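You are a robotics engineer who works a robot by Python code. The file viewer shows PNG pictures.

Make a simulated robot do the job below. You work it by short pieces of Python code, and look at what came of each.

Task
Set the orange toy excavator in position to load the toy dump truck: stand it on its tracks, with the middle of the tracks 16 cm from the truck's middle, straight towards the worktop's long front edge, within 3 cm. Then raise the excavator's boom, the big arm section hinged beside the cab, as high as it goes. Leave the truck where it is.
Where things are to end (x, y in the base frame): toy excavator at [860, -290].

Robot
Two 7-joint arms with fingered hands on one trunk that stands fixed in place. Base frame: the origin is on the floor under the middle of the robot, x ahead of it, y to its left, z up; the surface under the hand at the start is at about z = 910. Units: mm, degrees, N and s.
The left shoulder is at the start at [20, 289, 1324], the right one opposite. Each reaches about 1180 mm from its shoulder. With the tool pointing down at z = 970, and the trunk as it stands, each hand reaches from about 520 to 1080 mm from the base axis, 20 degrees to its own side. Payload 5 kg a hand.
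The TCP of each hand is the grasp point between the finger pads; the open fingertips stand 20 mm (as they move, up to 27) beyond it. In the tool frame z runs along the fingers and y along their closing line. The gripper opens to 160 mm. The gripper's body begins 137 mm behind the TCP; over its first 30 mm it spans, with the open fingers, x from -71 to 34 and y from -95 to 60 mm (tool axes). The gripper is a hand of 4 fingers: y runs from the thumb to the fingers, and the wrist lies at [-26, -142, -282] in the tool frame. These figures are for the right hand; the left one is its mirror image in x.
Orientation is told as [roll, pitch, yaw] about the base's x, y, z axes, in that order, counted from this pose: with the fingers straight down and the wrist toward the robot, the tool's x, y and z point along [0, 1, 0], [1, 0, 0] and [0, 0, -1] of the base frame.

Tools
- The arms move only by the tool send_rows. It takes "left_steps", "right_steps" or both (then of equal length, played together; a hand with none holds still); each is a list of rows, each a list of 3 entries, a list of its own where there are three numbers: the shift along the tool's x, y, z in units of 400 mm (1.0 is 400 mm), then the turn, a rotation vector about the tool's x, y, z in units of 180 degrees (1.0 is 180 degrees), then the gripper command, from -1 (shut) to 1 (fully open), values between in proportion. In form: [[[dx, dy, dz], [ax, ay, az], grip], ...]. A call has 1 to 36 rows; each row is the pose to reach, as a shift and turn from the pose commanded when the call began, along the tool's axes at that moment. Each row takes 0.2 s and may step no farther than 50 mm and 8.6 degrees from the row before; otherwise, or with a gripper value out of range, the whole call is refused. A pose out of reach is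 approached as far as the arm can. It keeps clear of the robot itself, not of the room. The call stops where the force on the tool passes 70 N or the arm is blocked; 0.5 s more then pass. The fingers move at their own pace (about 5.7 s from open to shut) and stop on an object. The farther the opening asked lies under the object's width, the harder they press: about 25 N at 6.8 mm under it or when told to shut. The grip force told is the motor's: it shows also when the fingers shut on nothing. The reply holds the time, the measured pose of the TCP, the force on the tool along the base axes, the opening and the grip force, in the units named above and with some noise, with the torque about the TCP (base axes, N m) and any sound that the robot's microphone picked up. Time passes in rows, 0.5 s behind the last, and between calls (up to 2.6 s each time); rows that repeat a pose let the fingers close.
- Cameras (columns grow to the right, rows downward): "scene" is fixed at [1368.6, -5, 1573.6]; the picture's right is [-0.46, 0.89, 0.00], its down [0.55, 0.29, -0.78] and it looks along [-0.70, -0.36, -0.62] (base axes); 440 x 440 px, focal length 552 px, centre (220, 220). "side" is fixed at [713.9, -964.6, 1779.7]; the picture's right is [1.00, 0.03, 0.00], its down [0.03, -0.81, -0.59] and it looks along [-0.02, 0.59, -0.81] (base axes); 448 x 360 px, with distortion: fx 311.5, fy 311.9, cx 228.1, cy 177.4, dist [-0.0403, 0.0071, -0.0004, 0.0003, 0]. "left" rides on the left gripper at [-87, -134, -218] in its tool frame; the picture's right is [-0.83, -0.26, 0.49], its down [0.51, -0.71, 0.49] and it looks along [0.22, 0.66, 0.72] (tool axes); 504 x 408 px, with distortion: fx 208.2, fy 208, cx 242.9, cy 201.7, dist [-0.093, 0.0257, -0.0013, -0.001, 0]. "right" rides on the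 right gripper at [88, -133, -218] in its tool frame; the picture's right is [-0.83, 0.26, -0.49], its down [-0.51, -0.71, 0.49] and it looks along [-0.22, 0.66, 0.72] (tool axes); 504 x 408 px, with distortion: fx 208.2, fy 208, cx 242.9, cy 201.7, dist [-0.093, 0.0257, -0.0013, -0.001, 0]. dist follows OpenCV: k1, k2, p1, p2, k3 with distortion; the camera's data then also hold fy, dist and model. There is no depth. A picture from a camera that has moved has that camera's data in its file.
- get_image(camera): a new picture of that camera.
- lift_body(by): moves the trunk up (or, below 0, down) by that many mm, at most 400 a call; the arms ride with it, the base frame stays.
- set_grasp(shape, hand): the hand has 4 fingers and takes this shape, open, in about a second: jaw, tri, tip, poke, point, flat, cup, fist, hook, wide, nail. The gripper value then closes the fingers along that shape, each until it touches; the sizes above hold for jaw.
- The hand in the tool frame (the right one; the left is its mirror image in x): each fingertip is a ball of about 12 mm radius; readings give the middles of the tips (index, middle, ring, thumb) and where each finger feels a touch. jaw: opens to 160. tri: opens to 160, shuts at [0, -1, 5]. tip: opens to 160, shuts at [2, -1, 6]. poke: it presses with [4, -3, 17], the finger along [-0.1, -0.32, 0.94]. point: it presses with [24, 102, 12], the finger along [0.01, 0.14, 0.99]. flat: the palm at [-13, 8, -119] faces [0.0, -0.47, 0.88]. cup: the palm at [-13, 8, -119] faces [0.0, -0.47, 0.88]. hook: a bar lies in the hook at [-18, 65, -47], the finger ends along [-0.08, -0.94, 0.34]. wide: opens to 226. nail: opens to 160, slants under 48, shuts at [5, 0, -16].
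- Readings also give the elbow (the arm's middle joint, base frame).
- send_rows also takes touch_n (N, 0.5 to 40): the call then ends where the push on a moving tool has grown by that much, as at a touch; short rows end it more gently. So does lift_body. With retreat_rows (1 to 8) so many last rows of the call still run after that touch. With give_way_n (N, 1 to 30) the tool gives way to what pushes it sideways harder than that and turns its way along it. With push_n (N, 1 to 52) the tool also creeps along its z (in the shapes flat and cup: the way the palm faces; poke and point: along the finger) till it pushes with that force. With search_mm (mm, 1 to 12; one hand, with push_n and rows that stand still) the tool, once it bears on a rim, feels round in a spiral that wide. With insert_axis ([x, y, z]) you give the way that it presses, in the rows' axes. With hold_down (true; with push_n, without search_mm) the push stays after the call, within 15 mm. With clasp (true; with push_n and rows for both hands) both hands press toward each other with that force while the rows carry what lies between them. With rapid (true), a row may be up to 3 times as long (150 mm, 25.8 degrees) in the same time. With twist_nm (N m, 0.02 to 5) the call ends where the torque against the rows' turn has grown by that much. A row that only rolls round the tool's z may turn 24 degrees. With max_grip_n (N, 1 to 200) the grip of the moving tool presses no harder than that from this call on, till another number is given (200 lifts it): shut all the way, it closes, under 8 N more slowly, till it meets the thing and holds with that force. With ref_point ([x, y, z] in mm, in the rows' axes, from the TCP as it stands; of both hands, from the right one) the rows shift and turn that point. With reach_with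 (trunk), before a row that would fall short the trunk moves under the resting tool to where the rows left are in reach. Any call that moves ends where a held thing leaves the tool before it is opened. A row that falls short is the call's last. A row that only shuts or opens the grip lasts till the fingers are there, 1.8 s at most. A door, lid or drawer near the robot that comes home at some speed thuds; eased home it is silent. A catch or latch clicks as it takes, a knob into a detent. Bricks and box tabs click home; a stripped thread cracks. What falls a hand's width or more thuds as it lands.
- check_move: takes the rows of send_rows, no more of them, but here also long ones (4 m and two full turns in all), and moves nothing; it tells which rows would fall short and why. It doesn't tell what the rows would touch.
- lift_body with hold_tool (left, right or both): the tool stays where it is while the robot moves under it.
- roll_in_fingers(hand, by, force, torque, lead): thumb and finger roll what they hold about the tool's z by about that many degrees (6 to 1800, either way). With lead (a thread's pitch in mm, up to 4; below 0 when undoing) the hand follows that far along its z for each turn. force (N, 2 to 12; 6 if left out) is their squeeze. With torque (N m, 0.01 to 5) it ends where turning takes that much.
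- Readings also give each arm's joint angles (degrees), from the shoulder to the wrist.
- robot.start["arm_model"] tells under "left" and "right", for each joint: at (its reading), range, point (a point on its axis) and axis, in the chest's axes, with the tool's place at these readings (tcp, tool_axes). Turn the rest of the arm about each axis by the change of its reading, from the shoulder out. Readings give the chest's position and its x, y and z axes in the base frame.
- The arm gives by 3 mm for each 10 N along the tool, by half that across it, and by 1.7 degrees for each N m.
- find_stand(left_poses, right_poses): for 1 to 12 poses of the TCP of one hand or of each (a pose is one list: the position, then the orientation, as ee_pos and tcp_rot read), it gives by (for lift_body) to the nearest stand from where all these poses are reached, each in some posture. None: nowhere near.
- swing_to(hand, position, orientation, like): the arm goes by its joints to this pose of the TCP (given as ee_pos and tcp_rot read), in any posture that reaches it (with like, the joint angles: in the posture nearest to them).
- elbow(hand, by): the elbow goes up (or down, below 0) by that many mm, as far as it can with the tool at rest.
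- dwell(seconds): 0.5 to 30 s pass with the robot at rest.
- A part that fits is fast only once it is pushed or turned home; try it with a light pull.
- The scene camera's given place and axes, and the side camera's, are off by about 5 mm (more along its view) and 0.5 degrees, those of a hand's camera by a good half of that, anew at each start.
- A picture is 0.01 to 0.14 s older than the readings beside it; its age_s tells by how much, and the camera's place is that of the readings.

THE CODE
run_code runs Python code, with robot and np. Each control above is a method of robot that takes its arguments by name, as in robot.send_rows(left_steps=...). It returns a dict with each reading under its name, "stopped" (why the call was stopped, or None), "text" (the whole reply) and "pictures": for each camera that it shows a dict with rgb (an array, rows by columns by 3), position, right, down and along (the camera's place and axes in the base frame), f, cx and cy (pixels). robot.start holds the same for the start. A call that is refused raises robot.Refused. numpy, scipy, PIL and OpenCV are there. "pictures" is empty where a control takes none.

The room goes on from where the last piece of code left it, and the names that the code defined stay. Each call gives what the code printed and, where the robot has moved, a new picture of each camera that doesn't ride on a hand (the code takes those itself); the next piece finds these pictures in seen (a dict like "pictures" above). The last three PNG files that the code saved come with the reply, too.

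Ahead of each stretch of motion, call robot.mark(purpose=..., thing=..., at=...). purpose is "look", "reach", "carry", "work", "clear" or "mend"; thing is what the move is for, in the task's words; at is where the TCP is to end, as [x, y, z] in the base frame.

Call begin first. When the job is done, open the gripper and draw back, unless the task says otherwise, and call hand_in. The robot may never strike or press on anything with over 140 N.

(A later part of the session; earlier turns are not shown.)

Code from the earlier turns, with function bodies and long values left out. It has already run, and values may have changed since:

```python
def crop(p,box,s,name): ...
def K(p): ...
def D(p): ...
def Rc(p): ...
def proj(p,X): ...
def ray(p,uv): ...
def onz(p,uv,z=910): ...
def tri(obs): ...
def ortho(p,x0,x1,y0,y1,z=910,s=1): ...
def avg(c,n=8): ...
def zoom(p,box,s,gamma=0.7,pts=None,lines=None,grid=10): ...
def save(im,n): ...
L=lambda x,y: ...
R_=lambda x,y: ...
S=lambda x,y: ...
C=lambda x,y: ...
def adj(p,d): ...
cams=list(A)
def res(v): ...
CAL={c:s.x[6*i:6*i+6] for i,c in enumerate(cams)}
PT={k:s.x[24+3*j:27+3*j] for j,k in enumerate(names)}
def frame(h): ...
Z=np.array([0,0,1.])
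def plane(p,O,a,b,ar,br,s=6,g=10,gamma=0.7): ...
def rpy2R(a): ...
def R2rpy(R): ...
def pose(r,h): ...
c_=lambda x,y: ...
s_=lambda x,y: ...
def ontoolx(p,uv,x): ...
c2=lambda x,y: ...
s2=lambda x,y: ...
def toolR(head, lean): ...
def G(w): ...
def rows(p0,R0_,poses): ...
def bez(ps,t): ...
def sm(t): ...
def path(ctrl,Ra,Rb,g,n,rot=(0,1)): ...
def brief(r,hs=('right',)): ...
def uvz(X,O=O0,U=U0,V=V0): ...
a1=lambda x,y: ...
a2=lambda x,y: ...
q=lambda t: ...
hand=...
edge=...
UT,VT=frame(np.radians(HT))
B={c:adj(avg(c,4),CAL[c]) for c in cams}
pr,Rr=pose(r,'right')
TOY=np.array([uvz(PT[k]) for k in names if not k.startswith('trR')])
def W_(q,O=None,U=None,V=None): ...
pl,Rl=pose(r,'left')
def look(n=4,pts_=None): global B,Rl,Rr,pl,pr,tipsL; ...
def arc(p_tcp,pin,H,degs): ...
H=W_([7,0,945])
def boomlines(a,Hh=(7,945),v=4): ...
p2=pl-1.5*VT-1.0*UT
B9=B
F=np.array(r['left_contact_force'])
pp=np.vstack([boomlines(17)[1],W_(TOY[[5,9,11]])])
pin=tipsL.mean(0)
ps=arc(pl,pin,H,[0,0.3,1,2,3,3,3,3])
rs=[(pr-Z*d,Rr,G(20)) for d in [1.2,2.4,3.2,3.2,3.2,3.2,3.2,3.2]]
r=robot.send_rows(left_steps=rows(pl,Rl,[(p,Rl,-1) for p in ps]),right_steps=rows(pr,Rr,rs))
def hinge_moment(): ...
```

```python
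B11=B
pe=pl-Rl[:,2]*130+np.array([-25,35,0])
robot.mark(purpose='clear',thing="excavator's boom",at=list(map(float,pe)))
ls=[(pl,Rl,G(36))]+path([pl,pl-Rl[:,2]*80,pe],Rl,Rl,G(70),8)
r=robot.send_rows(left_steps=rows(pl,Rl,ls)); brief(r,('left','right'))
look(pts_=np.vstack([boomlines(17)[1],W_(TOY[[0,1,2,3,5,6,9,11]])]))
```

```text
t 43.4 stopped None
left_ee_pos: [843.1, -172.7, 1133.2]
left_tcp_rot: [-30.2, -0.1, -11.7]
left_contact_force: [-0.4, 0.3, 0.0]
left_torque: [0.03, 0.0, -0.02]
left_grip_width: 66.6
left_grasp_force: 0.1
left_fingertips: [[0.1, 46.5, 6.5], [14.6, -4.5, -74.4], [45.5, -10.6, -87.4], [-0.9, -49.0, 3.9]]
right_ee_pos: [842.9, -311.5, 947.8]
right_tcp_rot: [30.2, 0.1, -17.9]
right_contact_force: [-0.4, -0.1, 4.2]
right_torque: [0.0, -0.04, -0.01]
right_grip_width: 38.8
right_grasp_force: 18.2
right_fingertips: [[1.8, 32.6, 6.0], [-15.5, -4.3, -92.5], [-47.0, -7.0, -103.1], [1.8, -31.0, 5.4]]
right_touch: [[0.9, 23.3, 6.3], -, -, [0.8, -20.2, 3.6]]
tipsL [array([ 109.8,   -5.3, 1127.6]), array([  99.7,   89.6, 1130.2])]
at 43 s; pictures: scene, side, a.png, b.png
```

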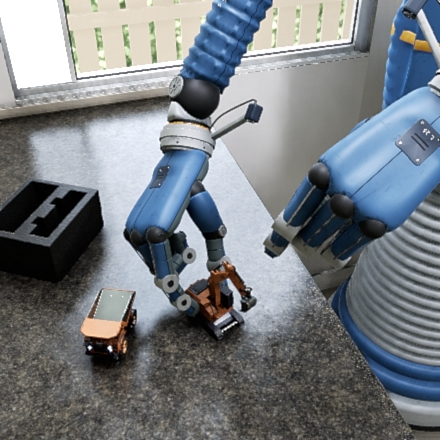

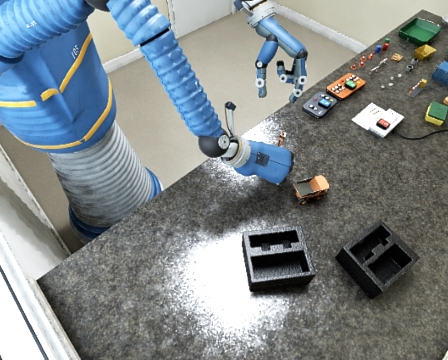

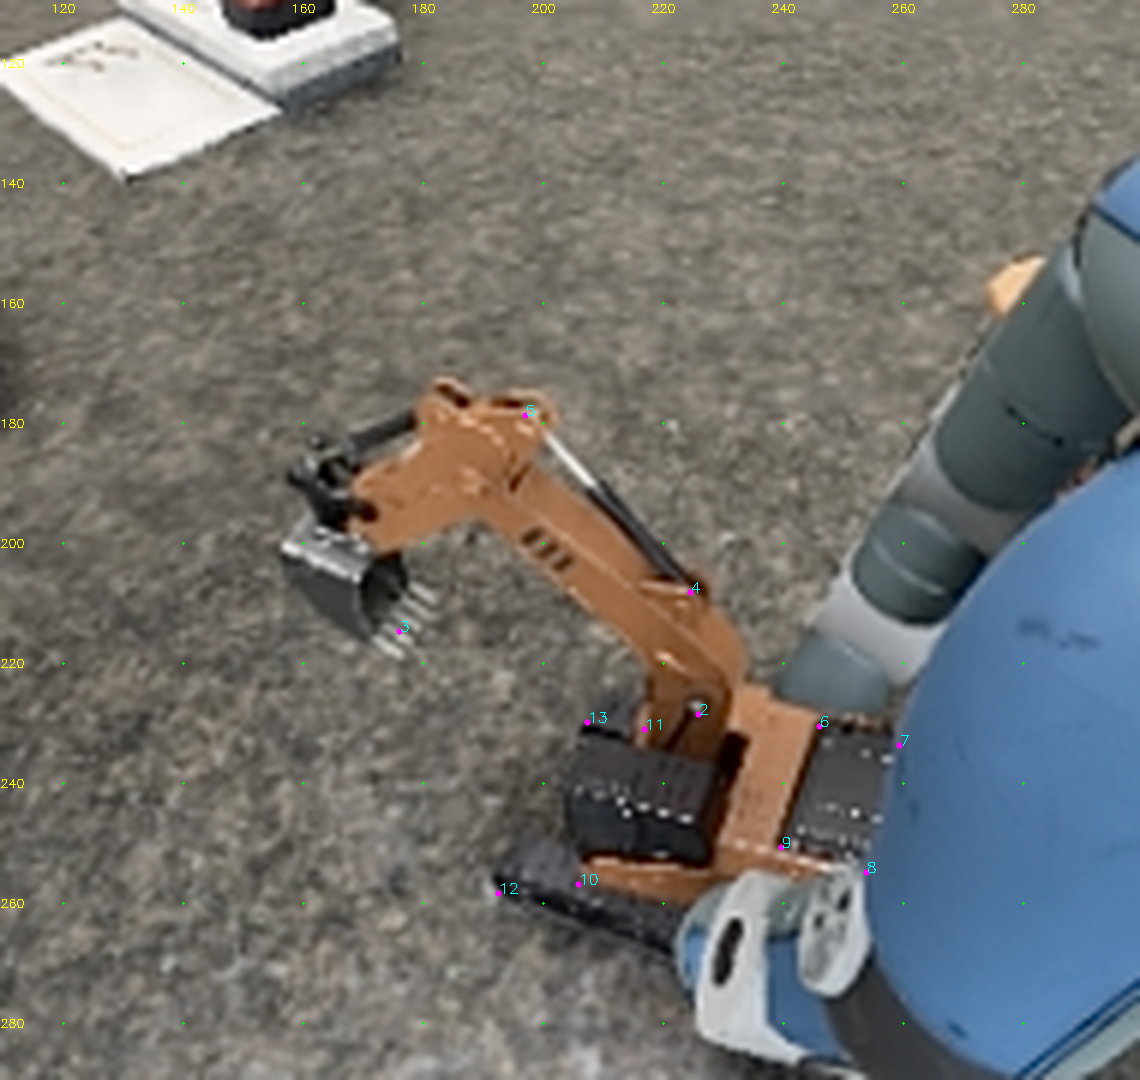

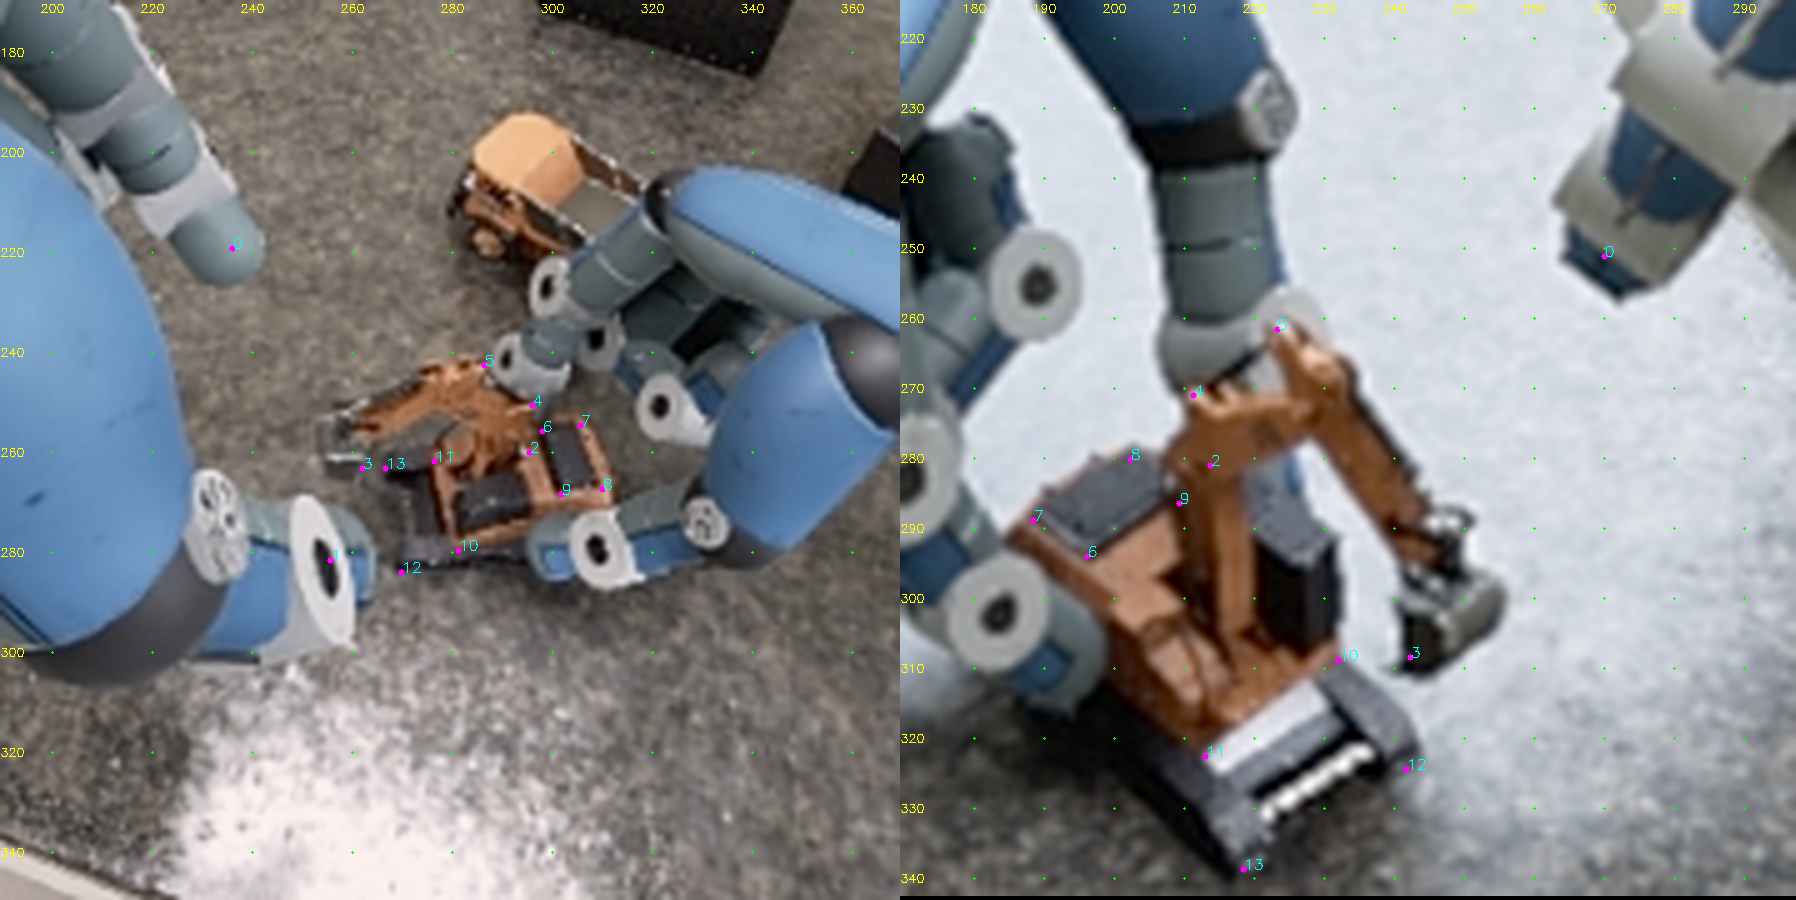

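```python
B12=B
pe=pr+np.array([-95,-110,190.])
ps=path([pr,pr-Rr[:,2]*110-np.array([5,0,0]),pe],Rr,Rr,G(110),10)
print(min((np.linalg.norm(((hand[:,:3]+[0,6,0])@R.T+p)[:,None]-edge,axis=2).min(1)-hand[:,3]).min() for p,R,g in ps))
robot.mark(purpose='clear',thing='toy excavator',at=list(map(float,pe)))
r=robot.send_rows(right_steps=rows(pr,Rr,[(pr+Z*2,Rr,G(45)),(pr+Z*2,Rr,G(64))]+[(p+2*Z,R,g) for p,R,g in ps])); brief(r)
B={c:adj(avg(c,6),CAL[c]) for c in cams}
pts=np.vstack([boomlines(17)[1],W_(TOY[[0,1,2,3,5,6,9,10,11,12]]),PT['trRL'],PT['trRR']])
save(np.hstack([zoom(B['scene'],(70,240,270,380),6,pts=pts),zoom(B['side'],(240,100,340,240),6,pts=pts)]),'a.png')
save(np.hstack([zoom(B['left'],(230,170,380,320),6,pts=pts),zoom(B['right'],(110,180,260,330),6,pts=pts)]),'b.png')
```

```text
16.321506788644385
t 46.9 stopped None
right_ee_pos: [746.0, -418.7, 1138.2]
right_tcp_rot: [30.0, 0.2, -18.1]
right_contact_force: [-0.4, 0.0, -0.4]
right_torque: [0.0, 0.03, -0.03]
right_grip_width: 111.5
right_grasp_force: 0.1
right_fingertips: [[0.0, 67.3, 7.7], [-15.6, -6.4, -74.3], [-44.7, -11.6, -87.4], [0.3, -68.4, 4.9]]
at 47 s; pictures: scene, side, a.png, b.png
```

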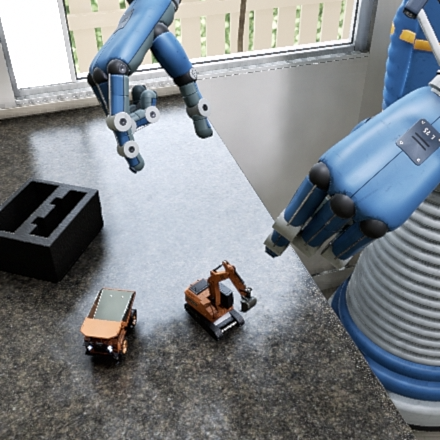

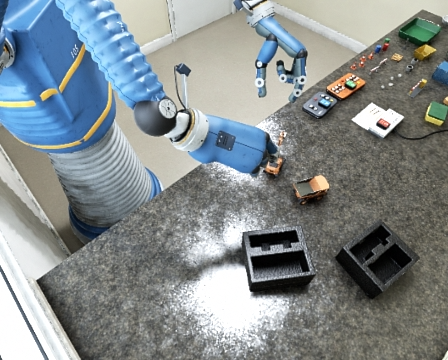

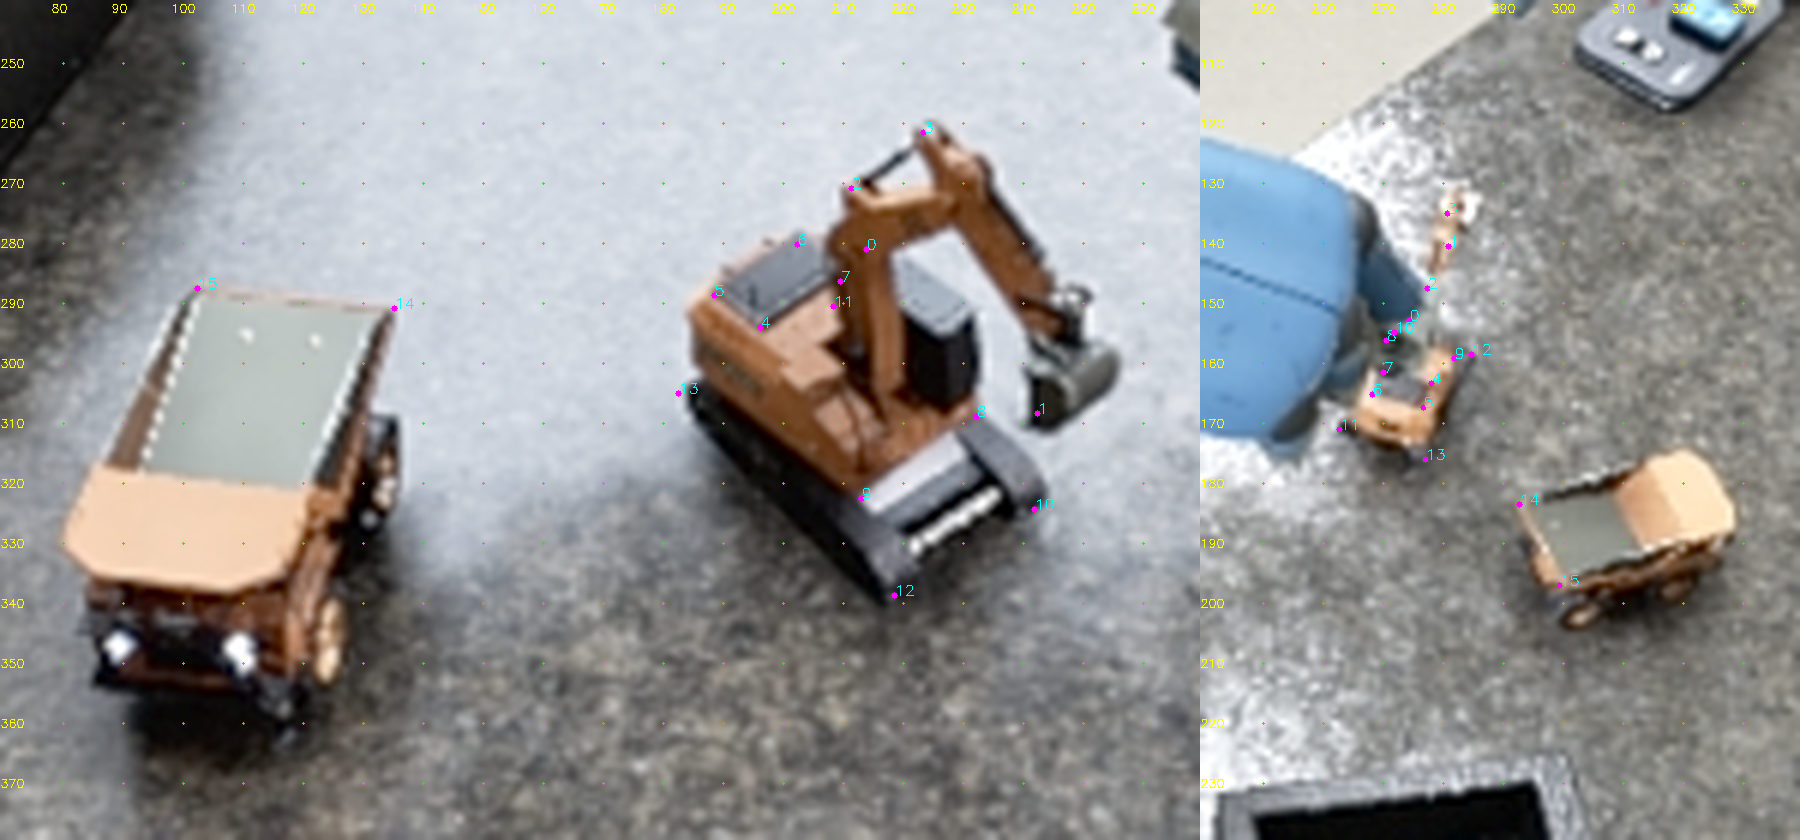

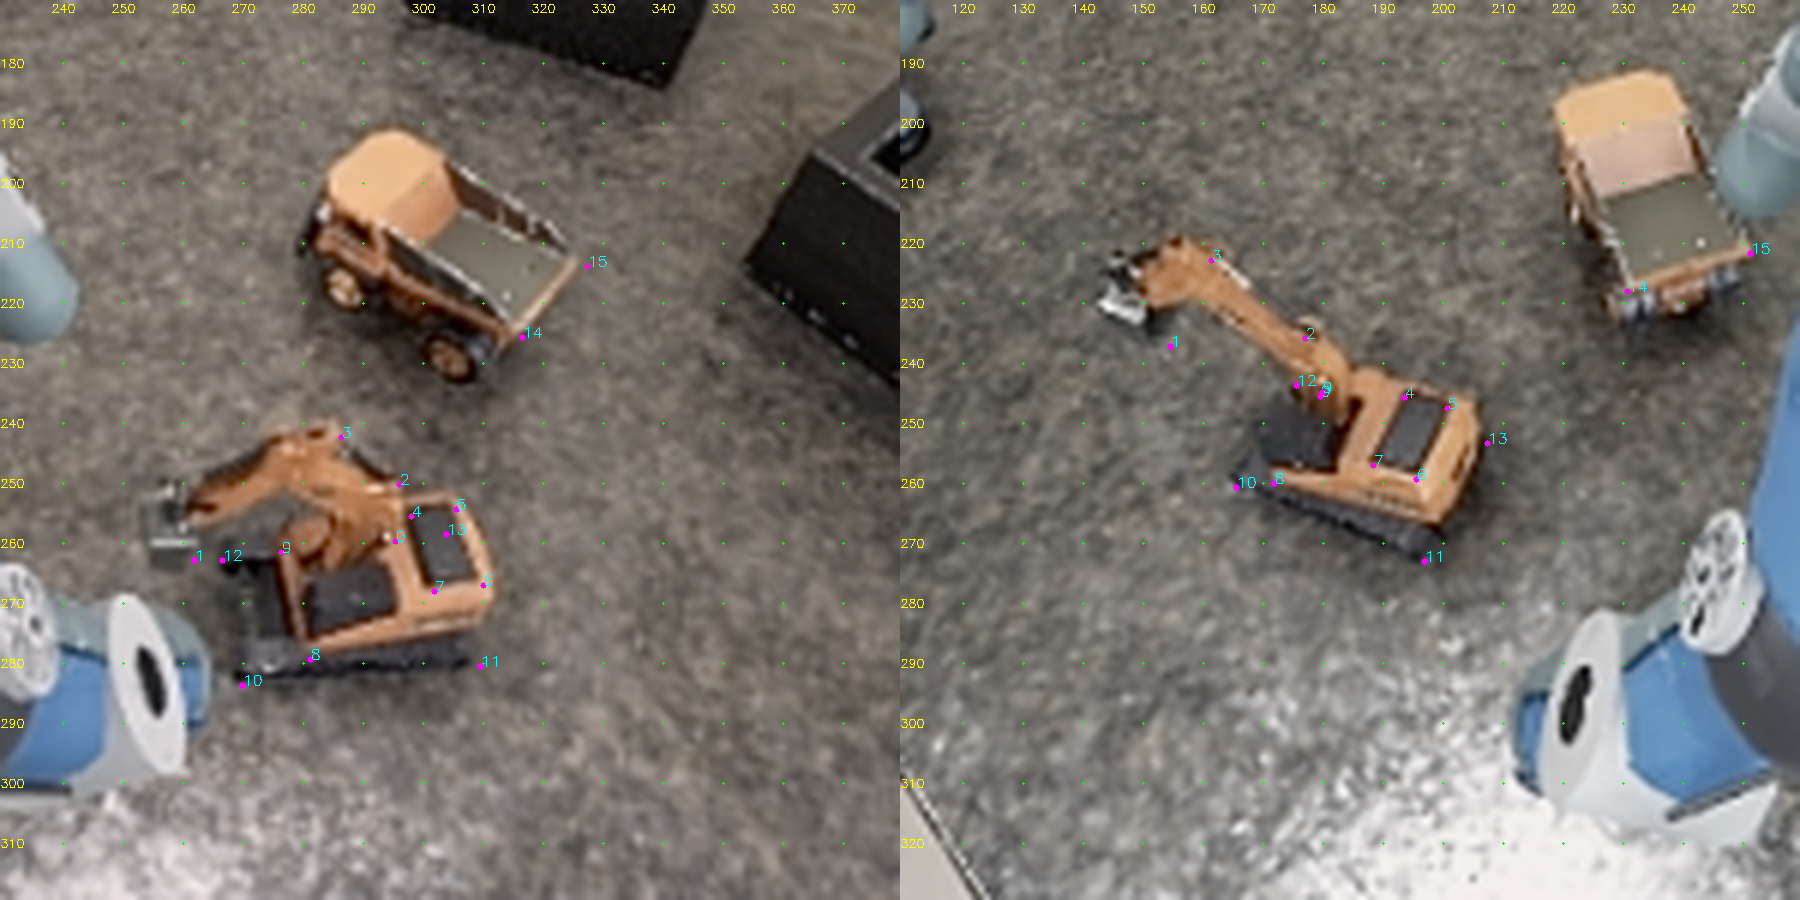

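Request:
hand_in()

```text
Handed in.
```

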